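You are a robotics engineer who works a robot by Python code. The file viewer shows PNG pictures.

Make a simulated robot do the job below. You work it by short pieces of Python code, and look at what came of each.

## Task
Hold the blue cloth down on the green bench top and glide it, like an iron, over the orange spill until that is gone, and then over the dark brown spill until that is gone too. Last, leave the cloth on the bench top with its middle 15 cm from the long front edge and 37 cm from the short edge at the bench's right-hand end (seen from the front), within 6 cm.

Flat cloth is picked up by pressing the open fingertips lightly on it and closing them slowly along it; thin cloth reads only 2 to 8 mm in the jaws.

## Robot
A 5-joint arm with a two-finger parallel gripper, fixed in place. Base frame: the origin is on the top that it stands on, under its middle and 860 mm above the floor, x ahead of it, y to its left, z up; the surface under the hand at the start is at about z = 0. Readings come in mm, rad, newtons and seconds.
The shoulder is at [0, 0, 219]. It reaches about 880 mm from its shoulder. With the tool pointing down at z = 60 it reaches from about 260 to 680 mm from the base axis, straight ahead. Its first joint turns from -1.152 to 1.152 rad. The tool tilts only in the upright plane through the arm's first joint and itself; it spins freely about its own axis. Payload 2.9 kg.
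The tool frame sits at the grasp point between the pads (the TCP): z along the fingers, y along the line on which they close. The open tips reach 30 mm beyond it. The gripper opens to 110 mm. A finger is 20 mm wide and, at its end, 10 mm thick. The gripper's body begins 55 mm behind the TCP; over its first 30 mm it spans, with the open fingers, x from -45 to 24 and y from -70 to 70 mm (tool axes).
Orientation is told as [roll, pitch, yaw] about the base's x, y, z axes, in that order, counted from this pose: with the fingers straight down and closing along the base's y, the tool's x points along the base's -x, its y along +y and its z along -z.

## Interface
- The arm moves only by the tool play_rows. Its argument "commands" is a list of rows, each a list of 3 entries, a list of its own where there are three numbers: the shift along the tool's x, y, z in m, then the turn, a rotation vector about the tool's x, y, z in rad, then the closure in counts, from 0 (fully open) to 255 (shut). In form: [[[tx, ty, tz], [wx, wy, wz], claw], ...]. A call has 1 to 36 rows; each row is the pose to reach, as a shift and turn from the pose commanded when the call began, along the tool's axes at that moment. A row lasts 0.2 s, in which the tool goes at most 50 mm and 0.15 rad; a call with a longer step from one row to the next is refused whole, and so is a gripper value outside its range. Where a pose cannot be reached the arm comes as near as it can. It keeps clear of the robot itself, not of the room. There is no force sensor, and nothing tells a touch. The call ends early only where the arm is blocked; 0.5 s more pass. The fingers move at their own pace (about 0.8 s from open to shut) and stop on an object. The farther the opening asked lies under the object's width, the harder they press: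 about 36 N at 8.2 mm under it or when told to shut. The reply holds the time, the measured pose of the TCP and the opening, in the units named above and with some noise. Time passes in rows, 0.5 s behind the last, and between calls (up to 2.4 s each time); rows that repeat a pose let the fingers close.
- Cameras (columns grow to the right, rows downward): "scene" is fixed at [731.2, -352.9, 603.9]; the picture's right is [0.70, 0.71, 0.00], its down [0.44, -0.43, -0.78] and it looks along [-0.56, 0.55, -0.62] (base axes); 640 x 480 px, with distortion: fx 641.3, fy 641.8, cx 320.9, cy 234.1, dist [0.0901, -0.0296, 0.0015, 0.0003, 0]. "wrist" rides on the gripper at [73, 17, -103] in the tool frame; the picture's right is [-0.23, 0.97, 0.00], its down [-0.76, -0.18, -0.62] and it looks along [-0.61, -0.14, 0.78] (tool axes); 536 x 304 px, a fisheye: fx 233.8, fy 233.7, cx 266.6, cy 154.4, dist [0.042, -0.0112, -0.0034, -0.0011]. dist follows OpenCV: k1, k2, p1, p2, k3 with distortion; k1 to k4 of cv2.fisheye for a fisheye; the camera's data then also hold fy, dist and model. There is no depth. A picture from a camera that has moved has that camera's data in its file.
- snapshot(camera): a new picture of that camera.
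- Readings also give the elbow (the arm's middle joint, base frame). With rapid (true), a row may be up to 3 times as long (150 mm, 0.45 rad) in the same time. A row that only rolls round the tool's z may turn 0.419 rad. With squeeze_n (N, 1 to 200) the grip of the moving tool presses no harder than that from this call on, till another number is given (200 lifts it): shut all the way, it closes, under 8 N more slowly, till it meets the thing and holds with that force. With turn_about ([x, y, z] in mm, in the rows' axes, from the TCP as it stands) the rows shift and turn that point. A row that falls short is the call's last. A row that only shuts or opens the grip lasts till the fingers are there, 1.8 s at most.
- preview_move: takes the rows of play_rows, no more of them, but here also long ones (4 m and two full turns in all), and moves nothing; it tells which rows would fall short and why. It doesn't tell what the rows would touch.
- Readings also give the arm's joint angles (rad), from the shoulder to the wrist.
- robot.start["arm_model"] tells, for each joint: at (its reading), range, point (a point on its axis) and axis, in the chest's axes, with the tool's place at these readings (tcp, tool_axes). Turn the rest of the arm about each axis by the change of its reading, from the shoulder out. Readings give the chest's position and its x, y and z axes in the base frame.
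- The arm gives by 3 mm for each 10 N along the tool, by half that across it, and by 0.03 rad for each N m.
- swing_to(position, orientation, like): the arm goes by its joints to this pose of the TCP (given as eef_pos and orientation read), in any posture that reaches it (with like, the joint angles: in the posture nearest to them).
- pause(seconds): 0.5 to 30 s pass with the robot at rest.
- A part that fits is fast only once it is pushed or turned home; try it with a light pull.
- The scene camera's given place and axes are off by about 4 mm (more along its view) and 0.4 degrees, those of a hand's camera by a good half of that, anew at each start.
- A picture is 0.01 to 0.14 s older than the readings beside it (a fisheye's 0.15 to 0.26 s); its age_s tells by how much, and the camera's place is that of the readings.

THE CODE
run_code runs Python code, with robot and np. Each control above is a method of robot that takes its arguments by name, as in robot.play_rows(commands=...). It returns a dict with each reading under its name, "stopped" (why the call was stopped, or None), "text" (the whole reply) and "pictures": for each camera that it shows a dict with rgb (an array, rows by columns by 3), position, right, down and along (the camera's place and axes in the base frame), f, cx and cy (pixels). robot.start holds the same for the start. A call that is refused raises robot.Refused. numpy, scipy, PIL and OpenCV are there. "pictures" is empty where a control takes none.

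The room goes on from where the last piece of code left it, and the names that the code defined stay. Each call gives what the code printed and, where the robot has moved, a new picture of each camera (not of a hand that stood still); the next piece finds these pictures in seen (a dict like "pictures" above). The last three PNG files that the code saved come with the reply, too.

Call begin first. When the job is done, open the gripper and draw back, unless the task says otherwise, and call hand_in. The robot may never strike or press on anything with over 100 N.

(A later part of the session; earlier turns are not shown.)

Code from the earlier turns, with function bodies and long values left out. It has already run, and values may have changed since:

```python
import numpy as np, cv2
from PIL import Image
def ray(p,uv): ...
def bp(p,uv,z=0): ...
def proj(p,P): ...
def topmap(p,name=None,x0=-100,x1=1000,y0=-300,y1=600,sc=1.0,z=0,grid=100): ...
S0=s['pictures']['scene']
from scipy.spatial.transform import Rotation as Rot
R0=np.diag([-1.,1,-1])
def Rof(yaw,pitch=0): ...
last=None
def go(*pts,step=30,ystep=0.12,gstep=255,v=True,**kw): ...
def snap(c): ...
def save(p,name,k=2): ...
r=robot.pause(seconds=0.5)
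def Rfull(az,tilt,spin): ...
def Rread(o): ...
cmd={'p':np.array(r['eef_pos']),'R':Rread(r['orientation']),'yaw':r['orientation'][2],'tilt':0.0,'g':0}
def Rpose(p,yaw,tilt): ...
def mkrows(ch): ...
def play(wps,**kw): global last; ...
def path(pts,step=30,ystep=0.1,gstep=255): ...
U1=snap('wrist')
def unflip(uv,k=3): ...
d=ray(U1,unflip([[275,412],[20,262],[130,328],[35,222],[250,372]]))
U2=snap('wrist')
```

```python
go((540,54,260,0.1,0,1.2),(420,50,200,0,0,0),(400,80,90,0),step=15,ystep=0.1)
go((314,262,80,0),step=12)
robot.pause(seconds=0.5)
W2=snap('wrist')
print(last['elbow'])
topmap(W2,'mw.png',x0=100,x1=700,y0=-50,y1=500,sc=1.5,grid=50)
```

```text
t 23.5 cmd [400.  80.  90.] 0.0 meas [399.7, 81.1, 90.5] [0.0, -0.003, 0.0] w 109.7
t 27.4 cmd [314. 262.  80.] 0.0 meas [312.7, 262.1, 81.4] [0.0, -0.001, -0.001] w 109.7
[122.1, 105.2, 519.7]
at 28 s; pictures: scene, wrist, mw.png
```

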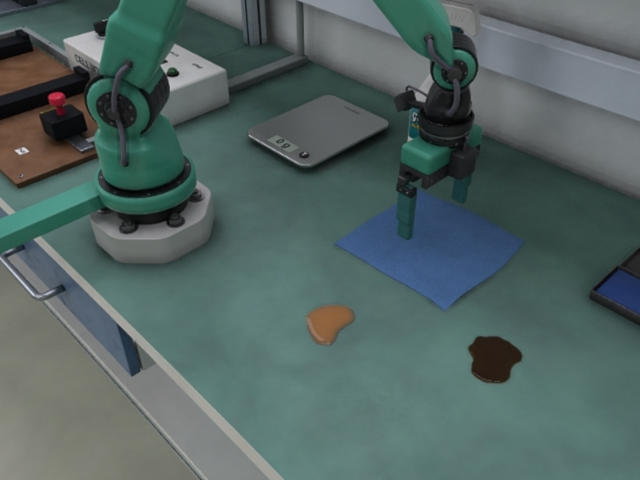

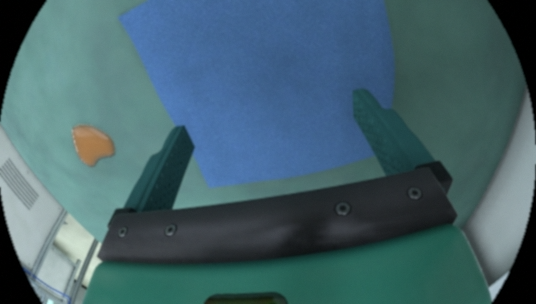

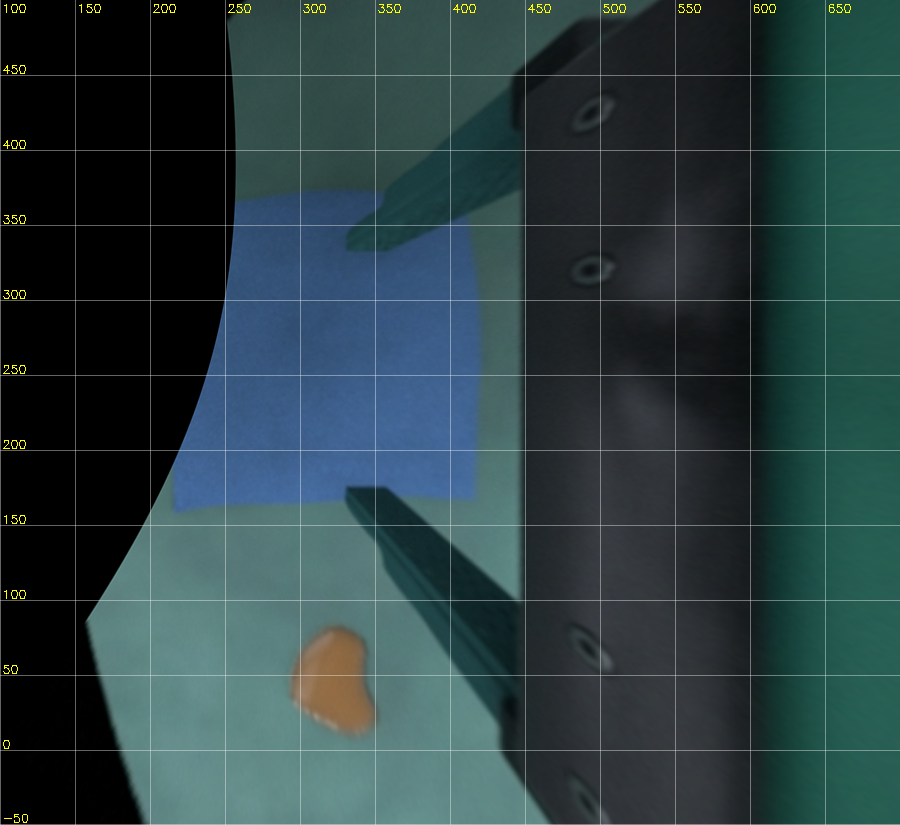

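```python
go((316,266,45,0),step=10)
for z in [40,37,35,34,33,32,31,30,29]:
    go((316,266,z,0),step=4,v=False)
    zs=[robot.pause(seconds=0.5) for i in range(2)]
    print(z,[q['eef_pos'] for q in zs],zs[-1]['orientation'])
    if zs[-1]['eef_pos'][2]-z>3: break
save(snap('wrist'),'a.png',2)
```

```text
t 29.2 cmd [316. 266.  45.] 0.0 meas [316.6, 266.0, 45.3] [0.0, -0.001, 0.0] w 109.7
40 [[316.0, 266.7, 41.0], [316.0, 266.7, 41.0]] [0.0, -0.001, 0.0]
37 [[314.0, 265.9, 36.8], [314.0, 265.9, 36.8]] [0.0, -0.001, 0.0]
35 [[314.1, 266.2, 35.1], [314.2, 266.3, 35.1]] [0.0, -0.001, 0.0]
34 [[316.1, 266.6, 35.0], [316.2, 266.6, 35.0]] [0.0, -0.001, 0.0]
33 [[315.7, 265.4, 32.2], [315.8, 265.4, 32.2]] [0.0, -0.001, 0.0]
32 [[315.7, 265.3, 32.6], [315.7, 265.3, 32.6]] [0.0, -0.001, 0.0]
31 [[315.8, 265.1, 32.0], [315.8, 265.1, 32.1]] [0.0, -0.001, 0.0]
30 [[315.9, 265.1, 31.9], [315.9, 265.1, 31.9]] [0.0, -0.001, 0.0]
29 [[315.9, 265.1, 31.8], [315.9, 265.1, 31.8]] [0.0, -0.001, 0.0]
at 43 s; pictures: scene, wrist, a.png
```

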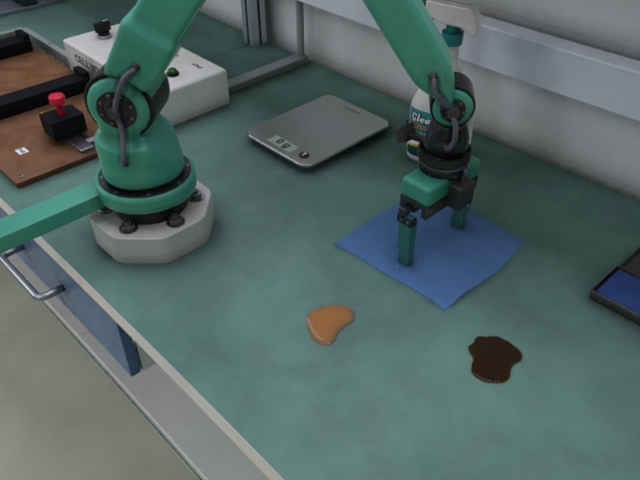

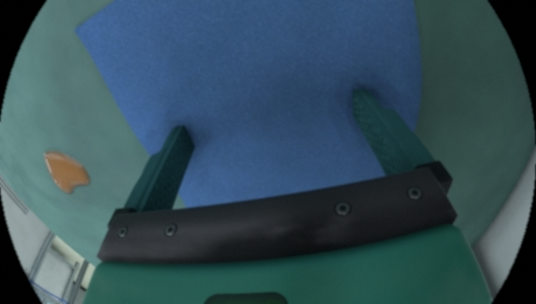

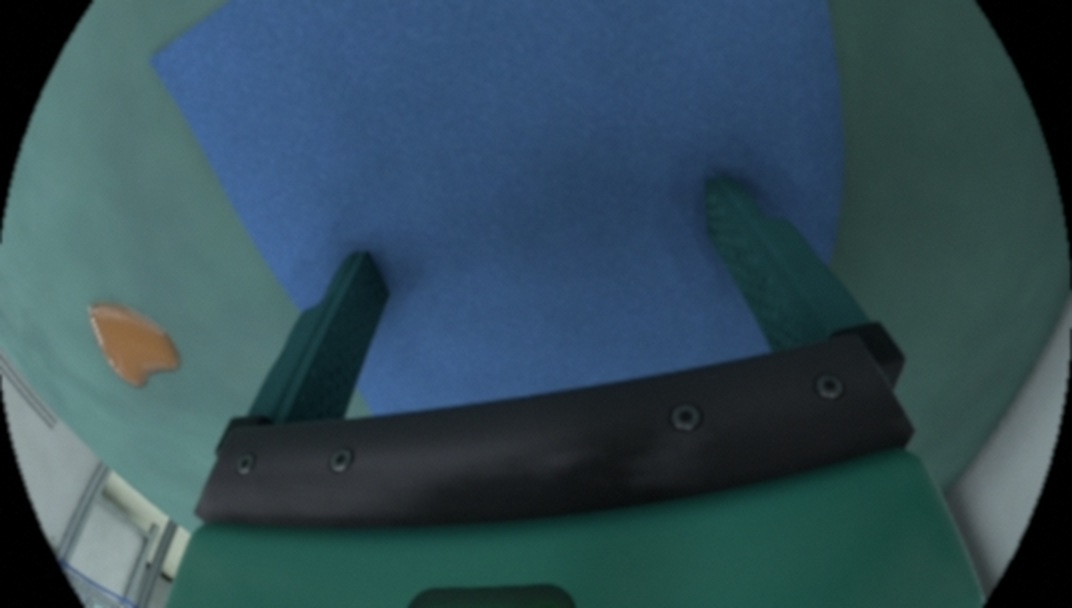

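```python
go((317,206,29,0),step=8)
def look(x0=150,x1=700,y0=-150,y1=400):
    S=snap('scene');topmap(S,'ms.png',x0=x0,x1=x1,y0=y0,y1=y1,sc=1.5,grid=50);return S
S=look()
```

```text
t 45.2 cmd [317. 206.  29.] 0.0 meas [317.5, 207.6, 30.8] [0.0, -0.003, 0.0] w 109.6
at 45 s; pictures: scene, wrist, ms.png
```

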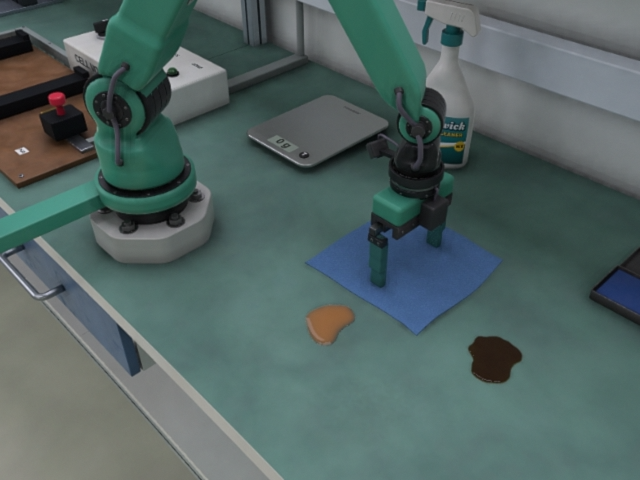

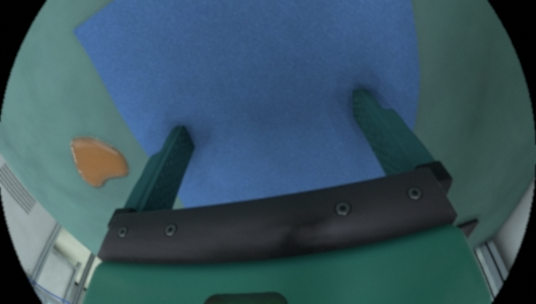

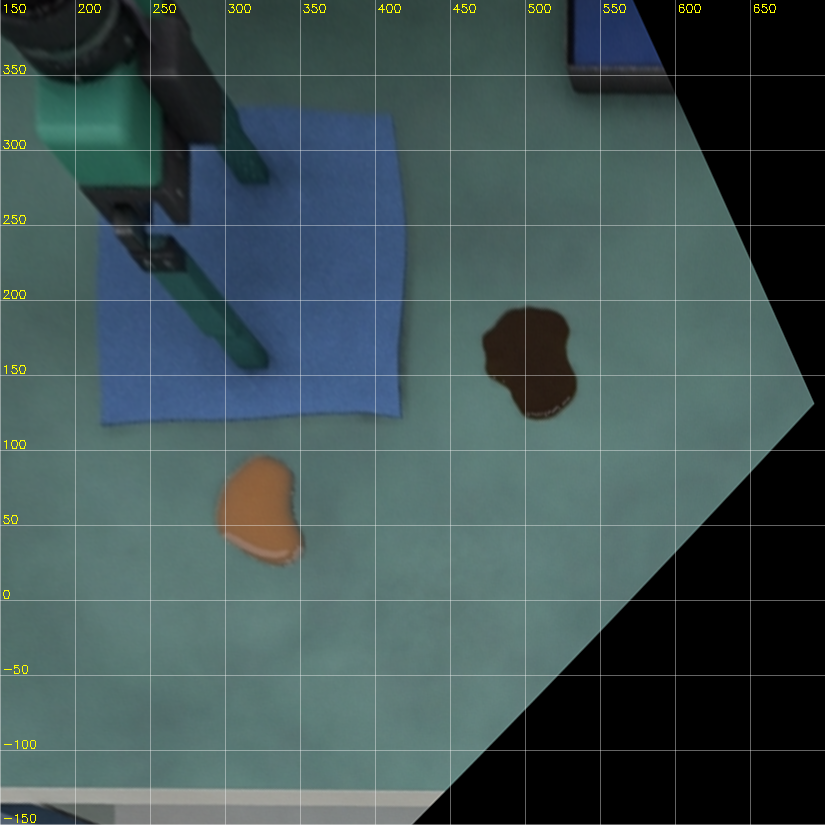

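```python
go((320,100,28.5,0),step=10)
go((322,-10,28.5,0),step=10)
S=snap('scene');save(S,'a.png',2)
go((322,206,28.5,0),step=10)
S=look()
```

```text
t 48.0 cmd [320.  100.   28.5] 0.0 meas [319.9, 99.6, 30.6] [0.0, -0.003, 0.0] w 109.8
t 50.9 cmd [322.  -10.   28.5] 0.0 meas [322.8, -9.2, 31.9] [0.0, -0.004, 0.0] w 109.8
t 55.8 cmd [322.  206.   28.5] 0.0 meas [322.1, 205.7, 30.2] [0.0, -0.001, -0.001] w 109.9
at 56 s; pictures: scene, wrist, a.png, ms.png
```

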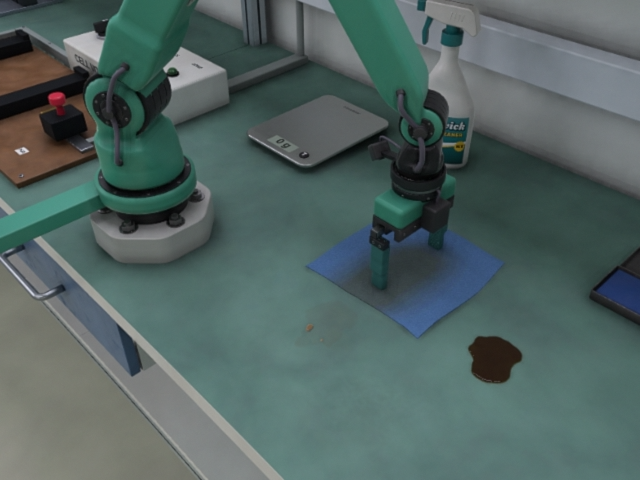

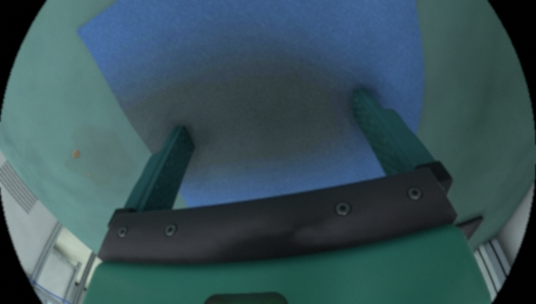

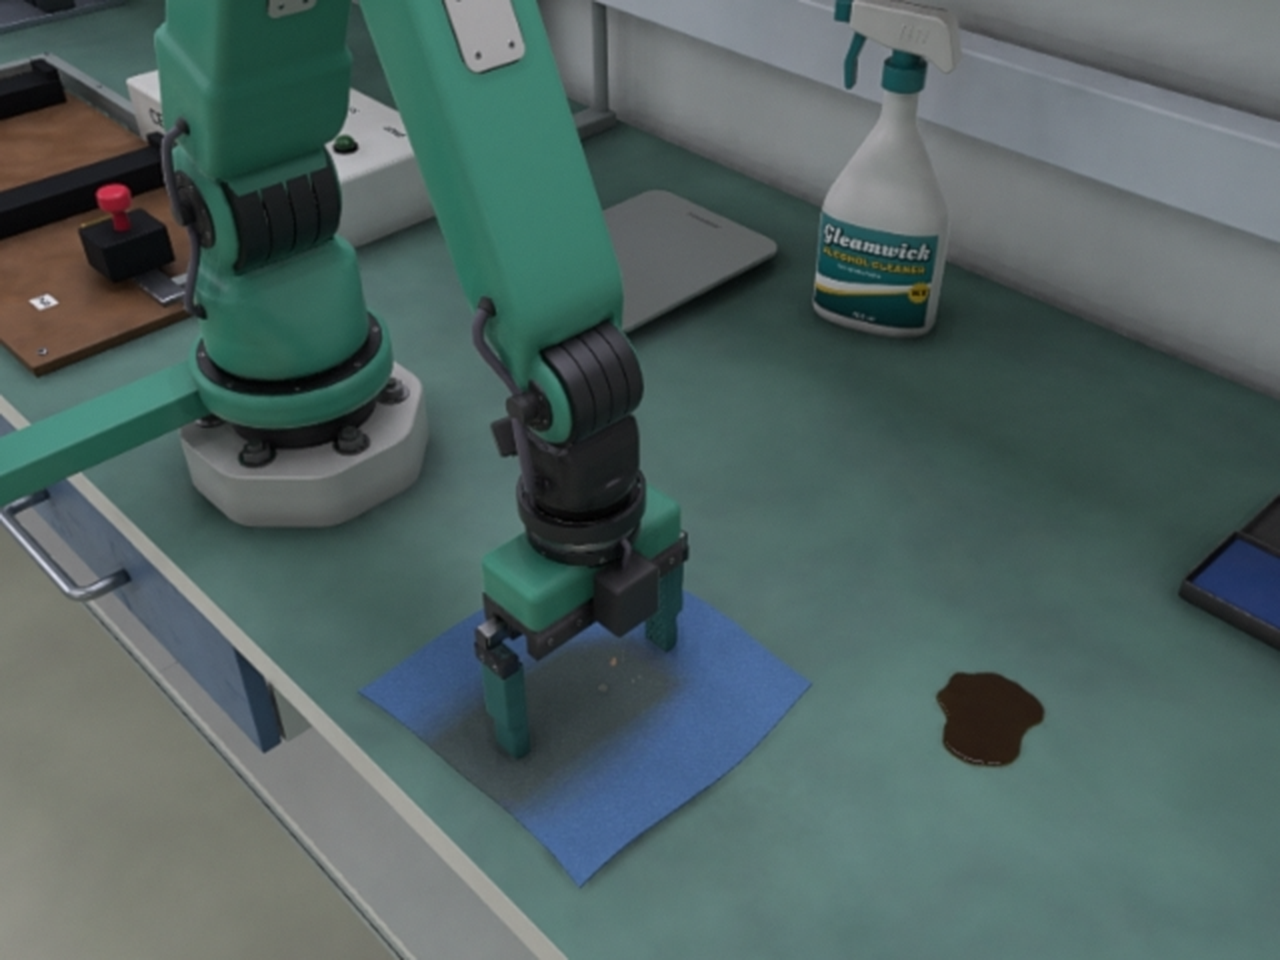

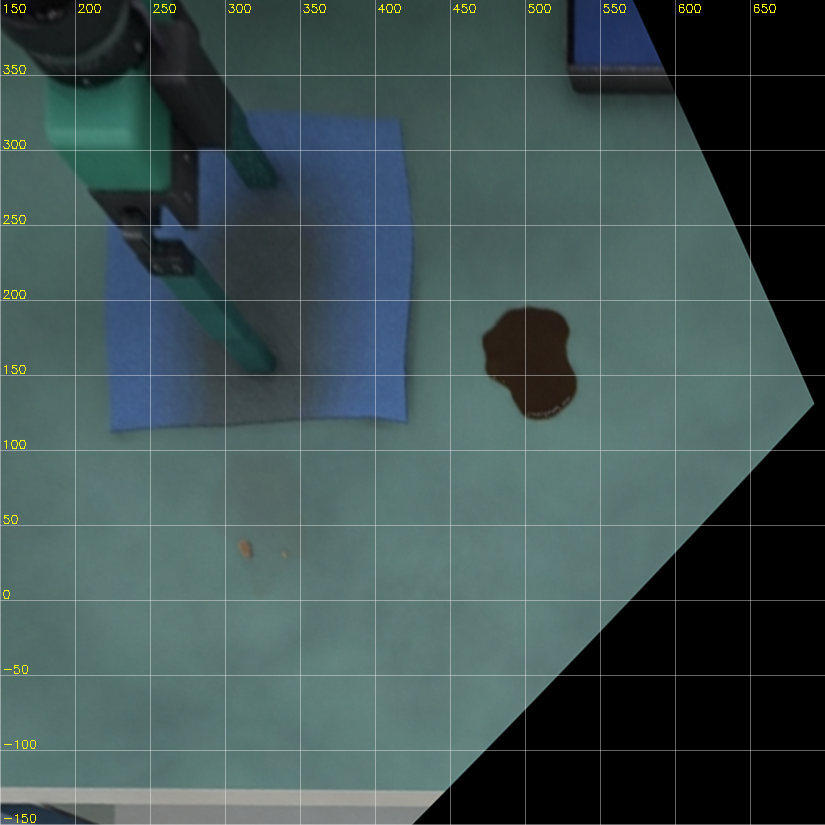

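```python
Z=28.0
go((310,120,Z,0),(308,-18,Z),(338,-18,Z),(338,110,Z),(285,110,Z),(285,-15,Z),(322,-15,Z),(322,215,Z),step=10)
robot.pause(seconds=0.5)
S=look()
def enh(S,name,x0,x1,y0,y1,ref=None,sc=3):
    a=topmap(S,None,x0,x1,y0,y1,sc).astype(float)
    b=cv2.GaussianBlur(a,(0,0),2)
    rg=np.log(b[...,0]+1)-np.log(b[...,1]+1)
    m=np.median(a.reshape(-1,3),0)
    o=np.clip((b-m)*5+128,0,255)
    c=np.clip((rg-np.median(rg))*1000+100,0,255)
    Image.fromarray(np.hstack([a,o,np.dstack([c]*3)]).astype(np.uint8)).save(name)
enh(S,'e.png',240,400,-90,120)
```

```text
t 74.4 cmd [322. 215.  28.] 0.0 meas [322.1, 214.3, 31.6] [0.0, -0.001, 0.0] w 109.9
at 75 s; pictures: scene, wrist, ms.png, e.png
```

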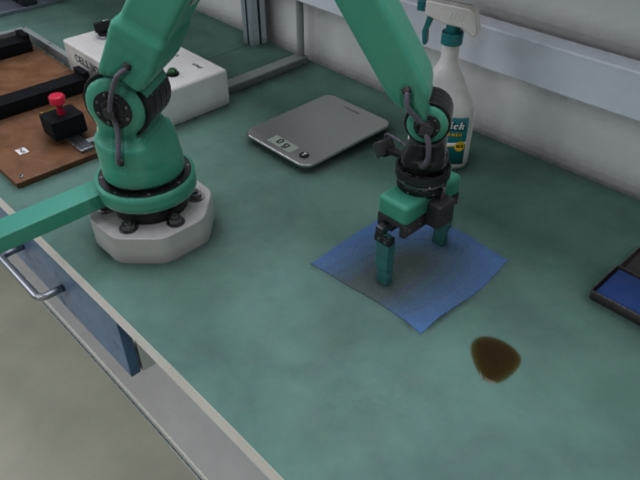

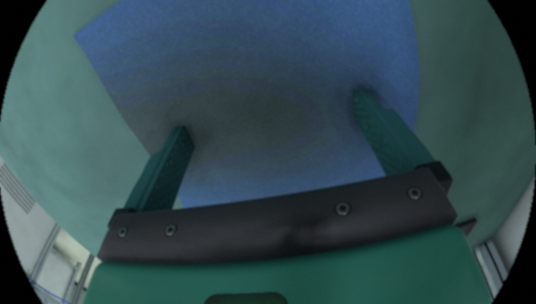

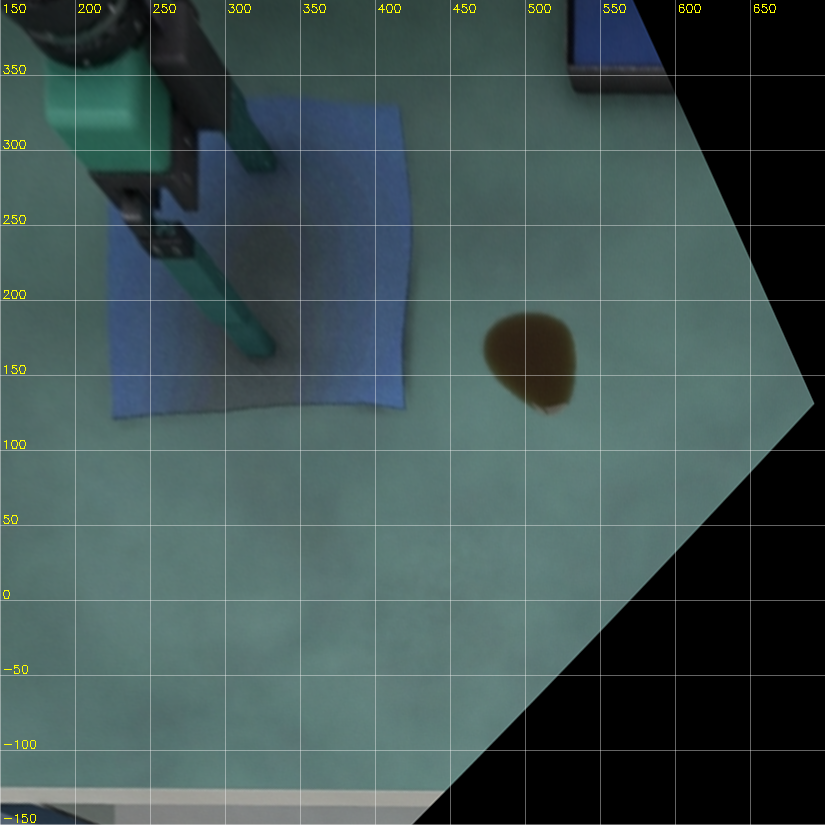

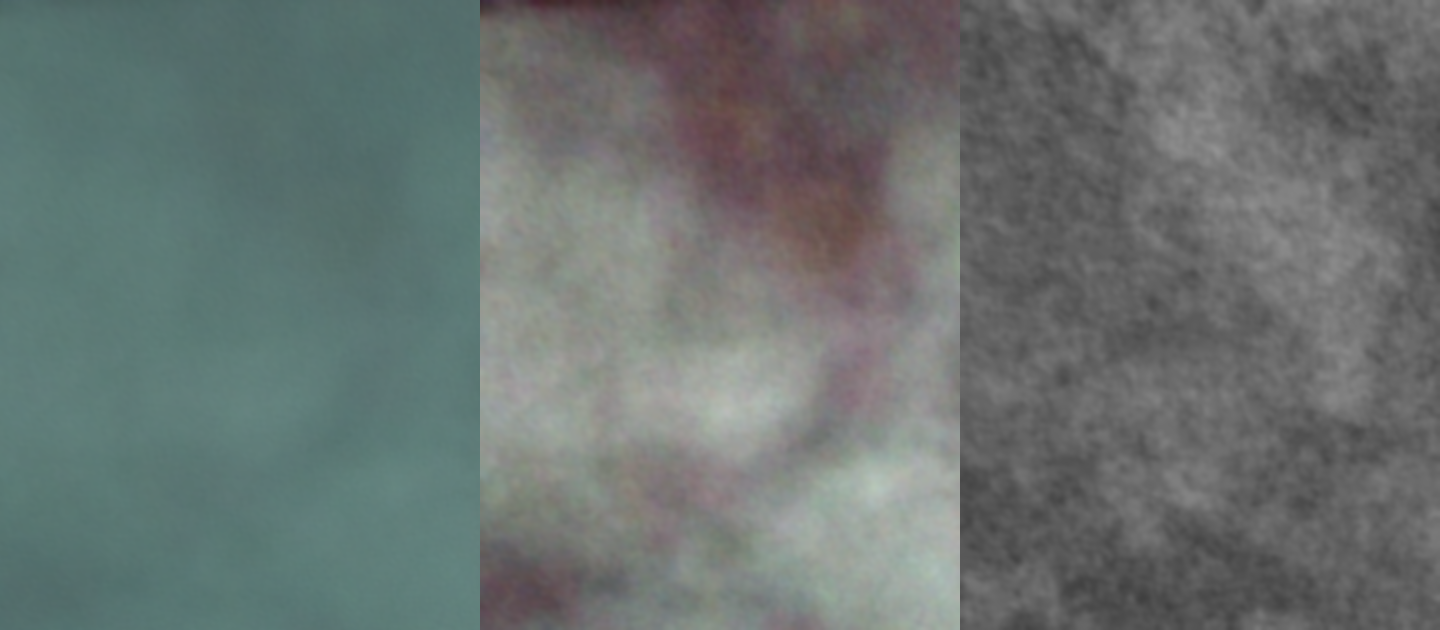

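```python
def avg(c,n=5):
    ps=[snap(c) for i in range(n)];p=dict(ps[-1]);p['rgb']=np.mean([q['rgb'].astype(np.float32) for q in ps],0);return p
def diff(A,B,name,x0,x1,y0,y1,sc=2,k=800):
    a=topmap(A,None,x0,x1,y0,y1,sc).astype(np.float32);b=topmap(B,None,x0,x1,y0,y1,sc).astype(np.float32)
    d=np.log(cv2.GaussianBlur(a,(0,0),3).clip(1))-np.log(cv2.GaussianBlur(b,(0,0),3).clip(1))
    d-=np.median(d.reshape(-1,3),0)
    Image.fromarray(np.hstack([a,128+d*k]).clip(0,255).astype(np.uint8)).save(name)
SA=avg('scene')
diff(SA,S0,'d.png',200,580,-120,230)
WA=avg('wrist',3);WA['rgb']=WA['rgb'].astype(np.uint8);topmap(WA,'mw.png',200,500,-100,200,sc=2.5,grid=0);
```

```text
at 75 s; pictures: d.png, mw.png
```

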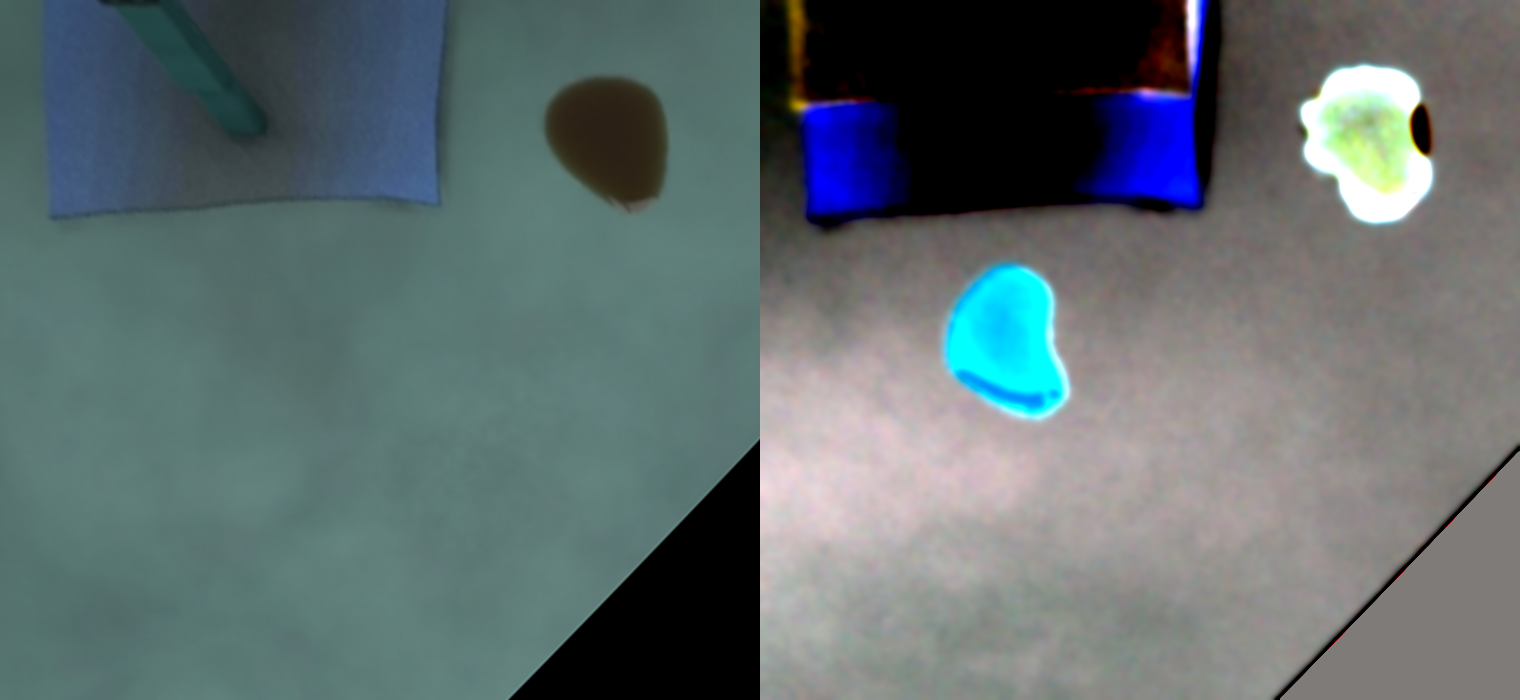

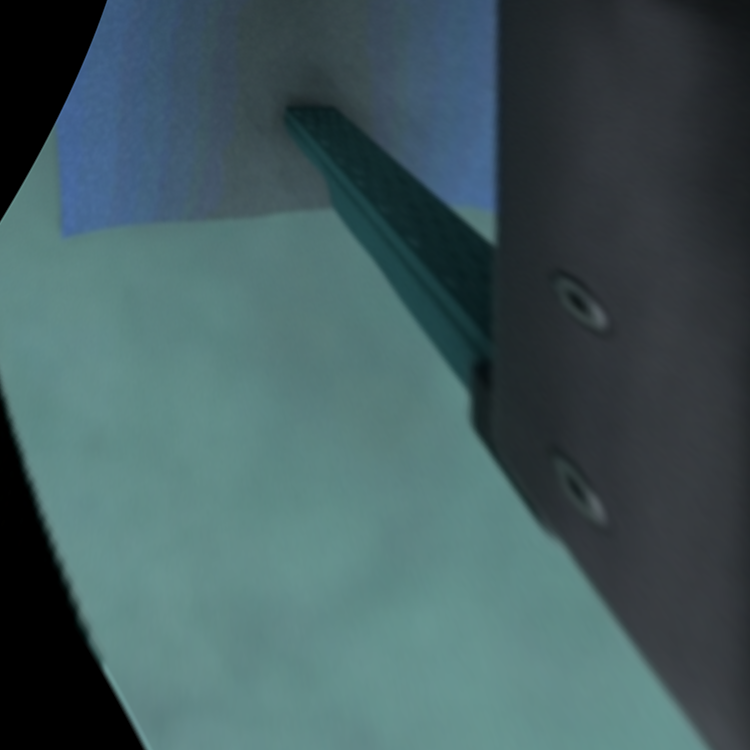

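```python
go((315,120,Z,0),(315,-12,Z),(330,-12,Z),(330,110,Z),(300,110,Z),(300,-12,Z),step=10)
go((502,-12,Z,0),step=8)
robot.pause(seconds=0.5)
S=look()
SB=avg('scene');diff(SB,S0,'d.png',200,580,-120,230)
```

```text
t 86.8 cmd [300. -12.  28.] 0.0 meas [301.3, -11.3, 31.2] [0.0, -0.004, 0.0] w 109.8
t 92.5 cmd [502. -12.  28.] 0.0 meas [501.2, -11.6, 30.1] [0.001, 0.002, -0.003] w 109.8
at 93 s; pictures: scene, wrist, ms.png, d.png
```

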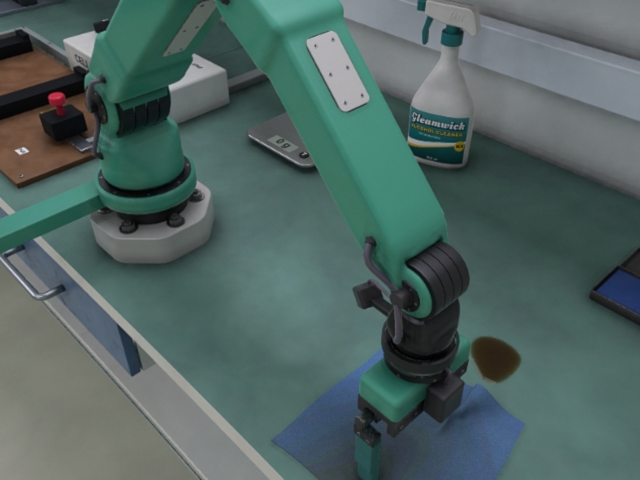

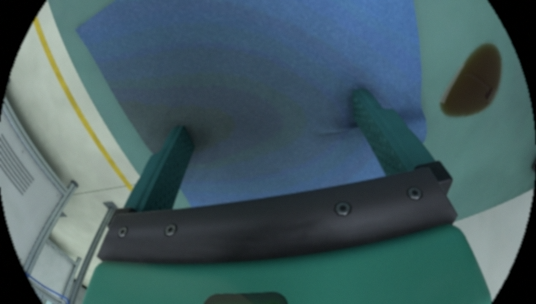

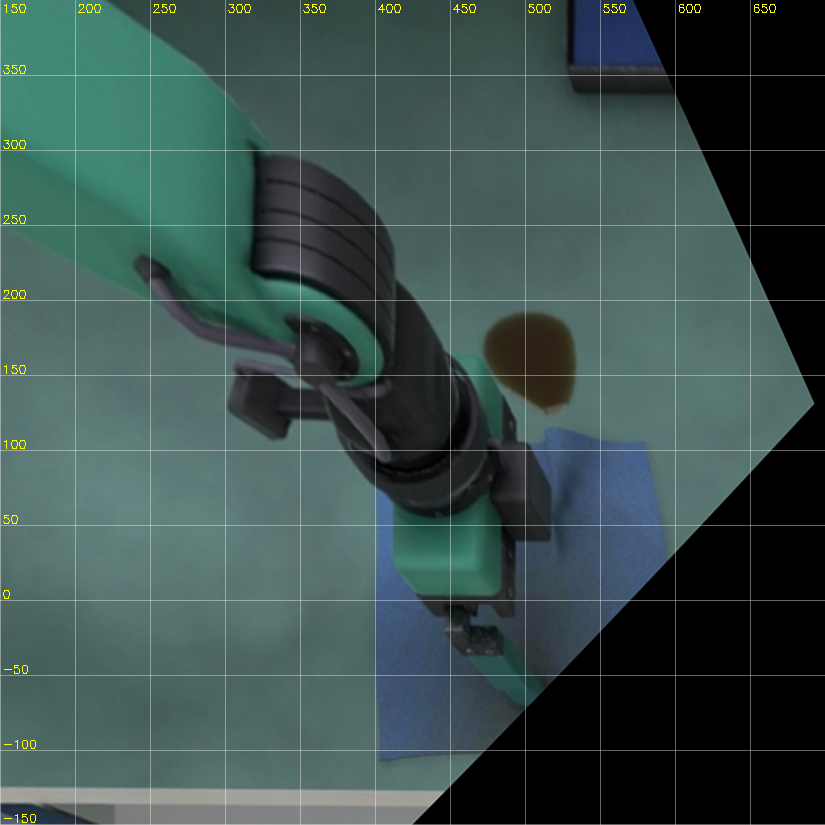

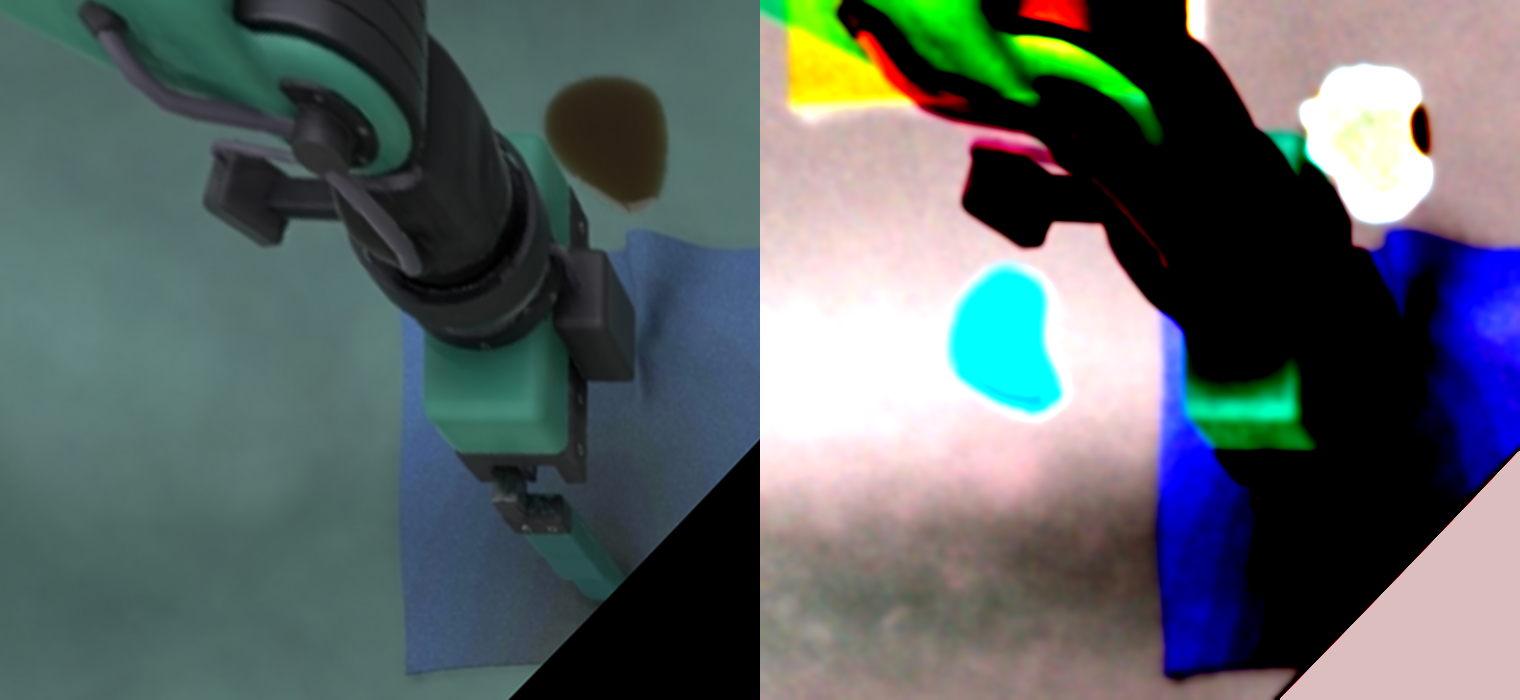

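```python
go((512,-12,Z,0),(492,-12,Z,0),step=5)
go((498,190,Z,0),step=8)
S=snap('scene');save(S,'a.png',2)
go((502,-12,Z,0),step=8)
robot.pause(seconds=0.5)
S=look()
```

```text
t 94.7 cmd [492. -12.  28.] 0.0 meas [493.7, -11.9, 32.0] [0.001, -0.008, -0.001] w 109.8
t 100.3 cmd [498. 190.  28.] 0.0 meas [498.0, 188.6, 31.1] [0.001, 0.0, -0.001] w 109.8
t 106.0 cmd [502. -12.  28.] 0.0 meas [502.5, -10.2, 30.9] [0.001, -0.003, 0.0] w 109.8
at 107 s; pictures: scene, wrist, a.png, ms.png
```

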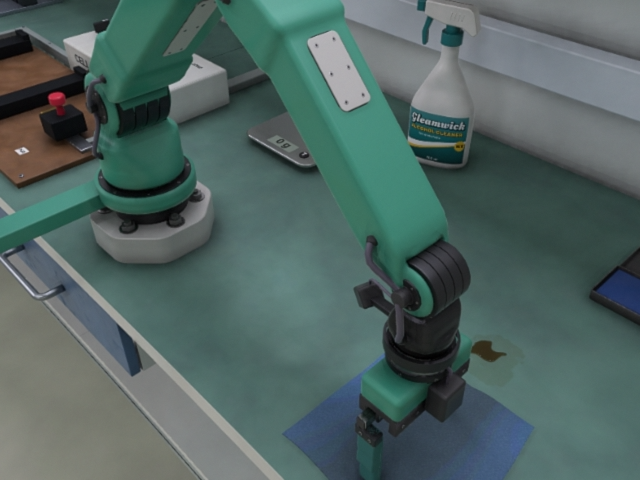

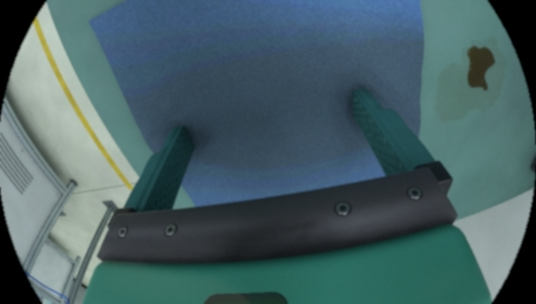

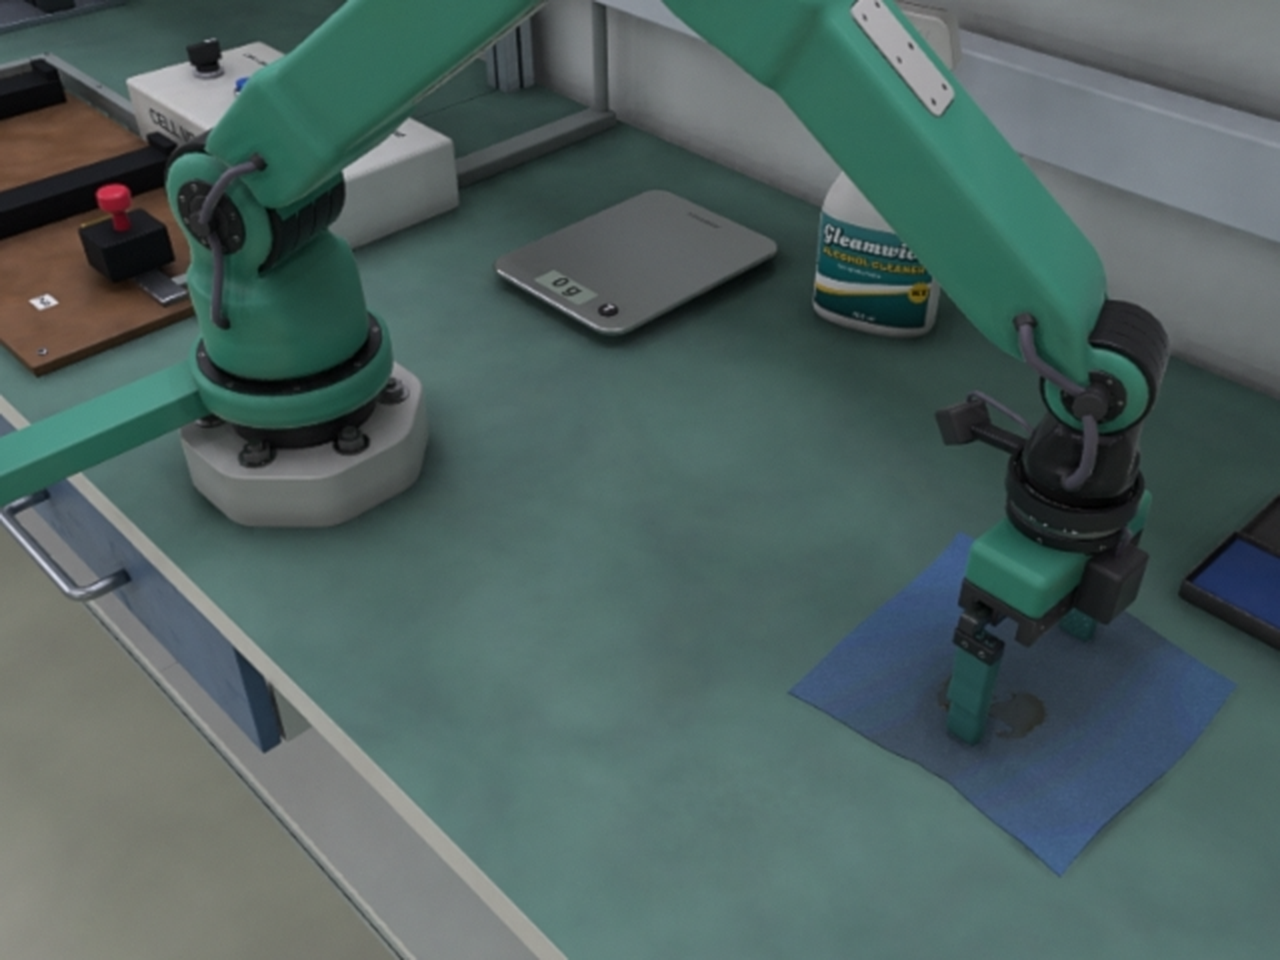

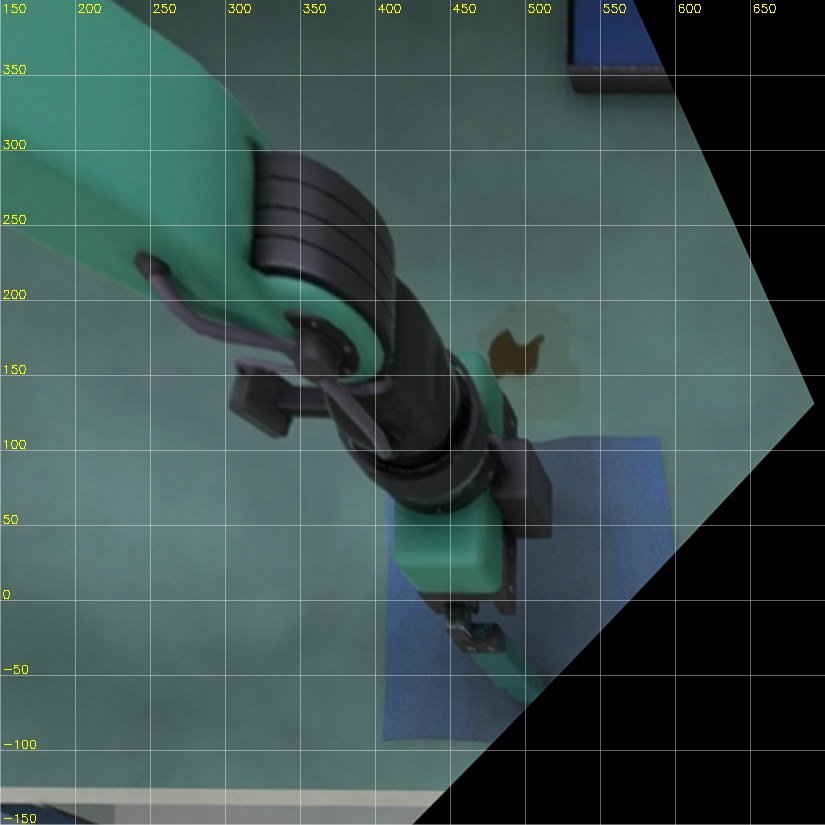

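```python
go((490,60,Z,0),(485,195,Z),(515,195,Z),(520,70,Z),(475,70,Z),(470,195,Z),(500,195,Z),(500,-10,Z),step=9)
robot.pause(seconds=0.5)
S=look()
save(snap('wrist'),'a.png',2)
```

```text
t 125.9 cmd [500. -10.  28.] 0.0 meas [500.4, -8.5, 31.7] [0.001, -0.003, 0.002] w 109.8
at 126 s; pictures: scene, wrist, ms.png, a.png
```

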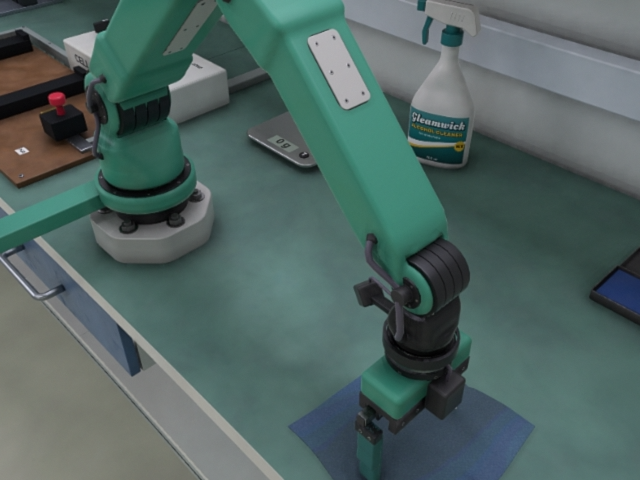

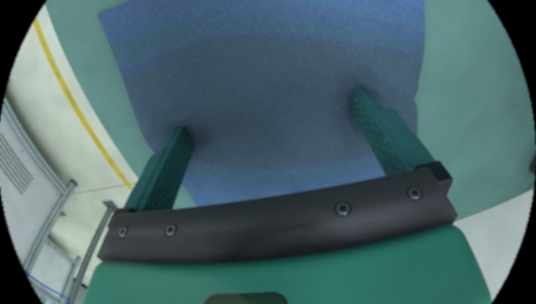

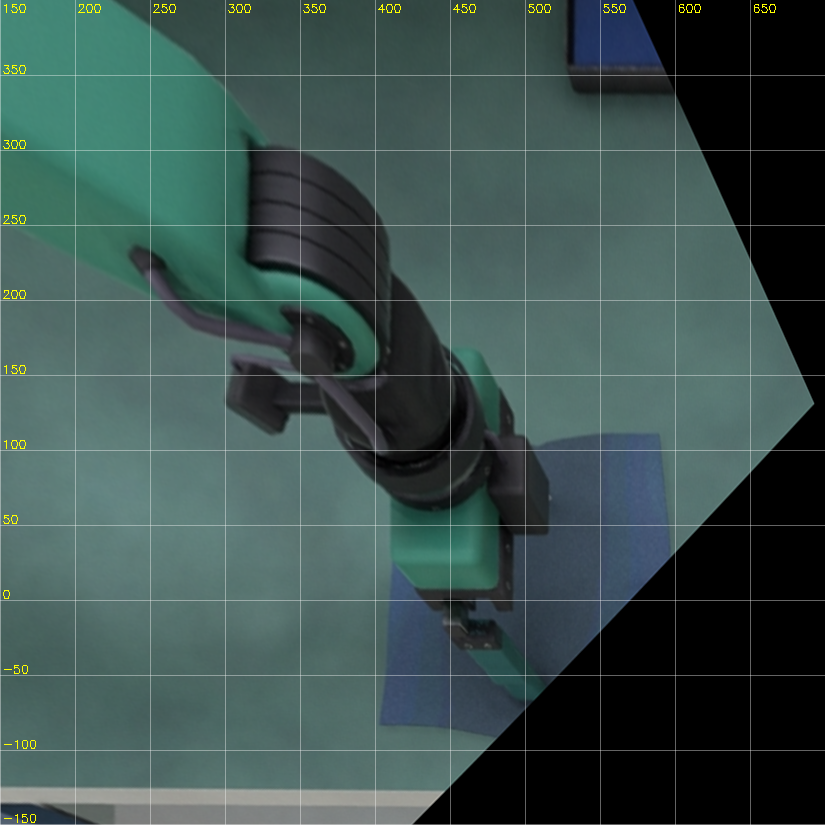

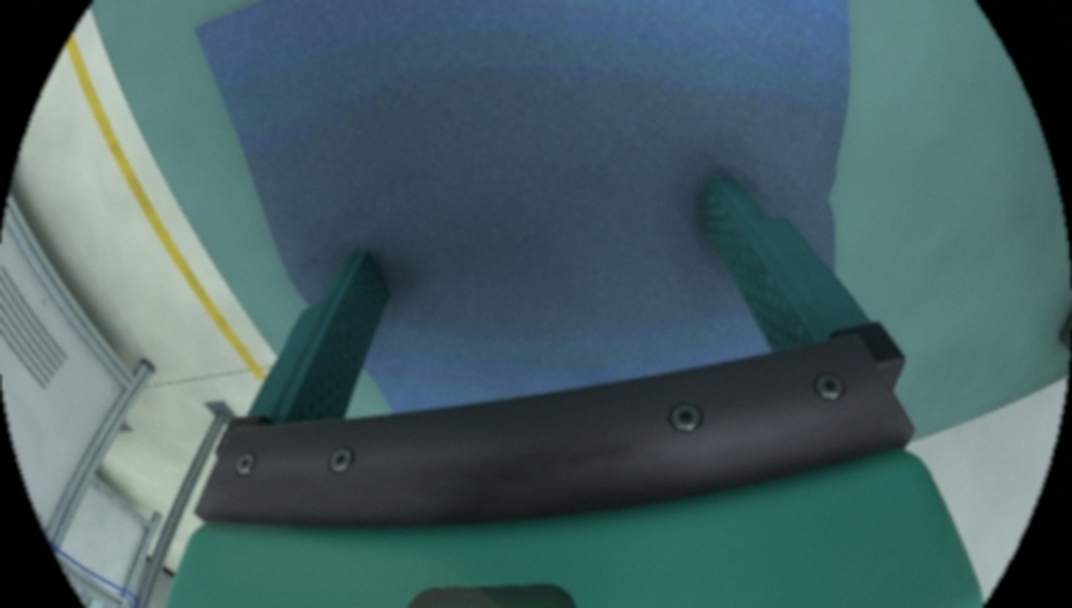

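```python
go((516,10,Z,0),(520,190,Z),(488,190,Z),(488,20,Z),(505,20,Z),(505,185,Z),(502,20,Z),step=10)
S=snap('scene');save(S,'a.png',2)
go((330,18,Z,0),step=8)
robot.pause(seconds=0.5)
S=look()
SC=avg('scene');diff(SC,S0,'d.png',330,690,-100,330,k=500)
```

```text
t 143.8 cmd [502.  20.  28.] 0.0 meas [503.0, 21.6, 32.0] [0.001, -0.003, 0.002] w 109.6
t 148.6 cmd [330.  18.  28.] 0.0 meas [332.6, 17.1, 31.7] [0.001, -0.008, 0.003] w 109.7
at 149 s; pictures: scene, wrist, a.png, ms.png, d.png
```

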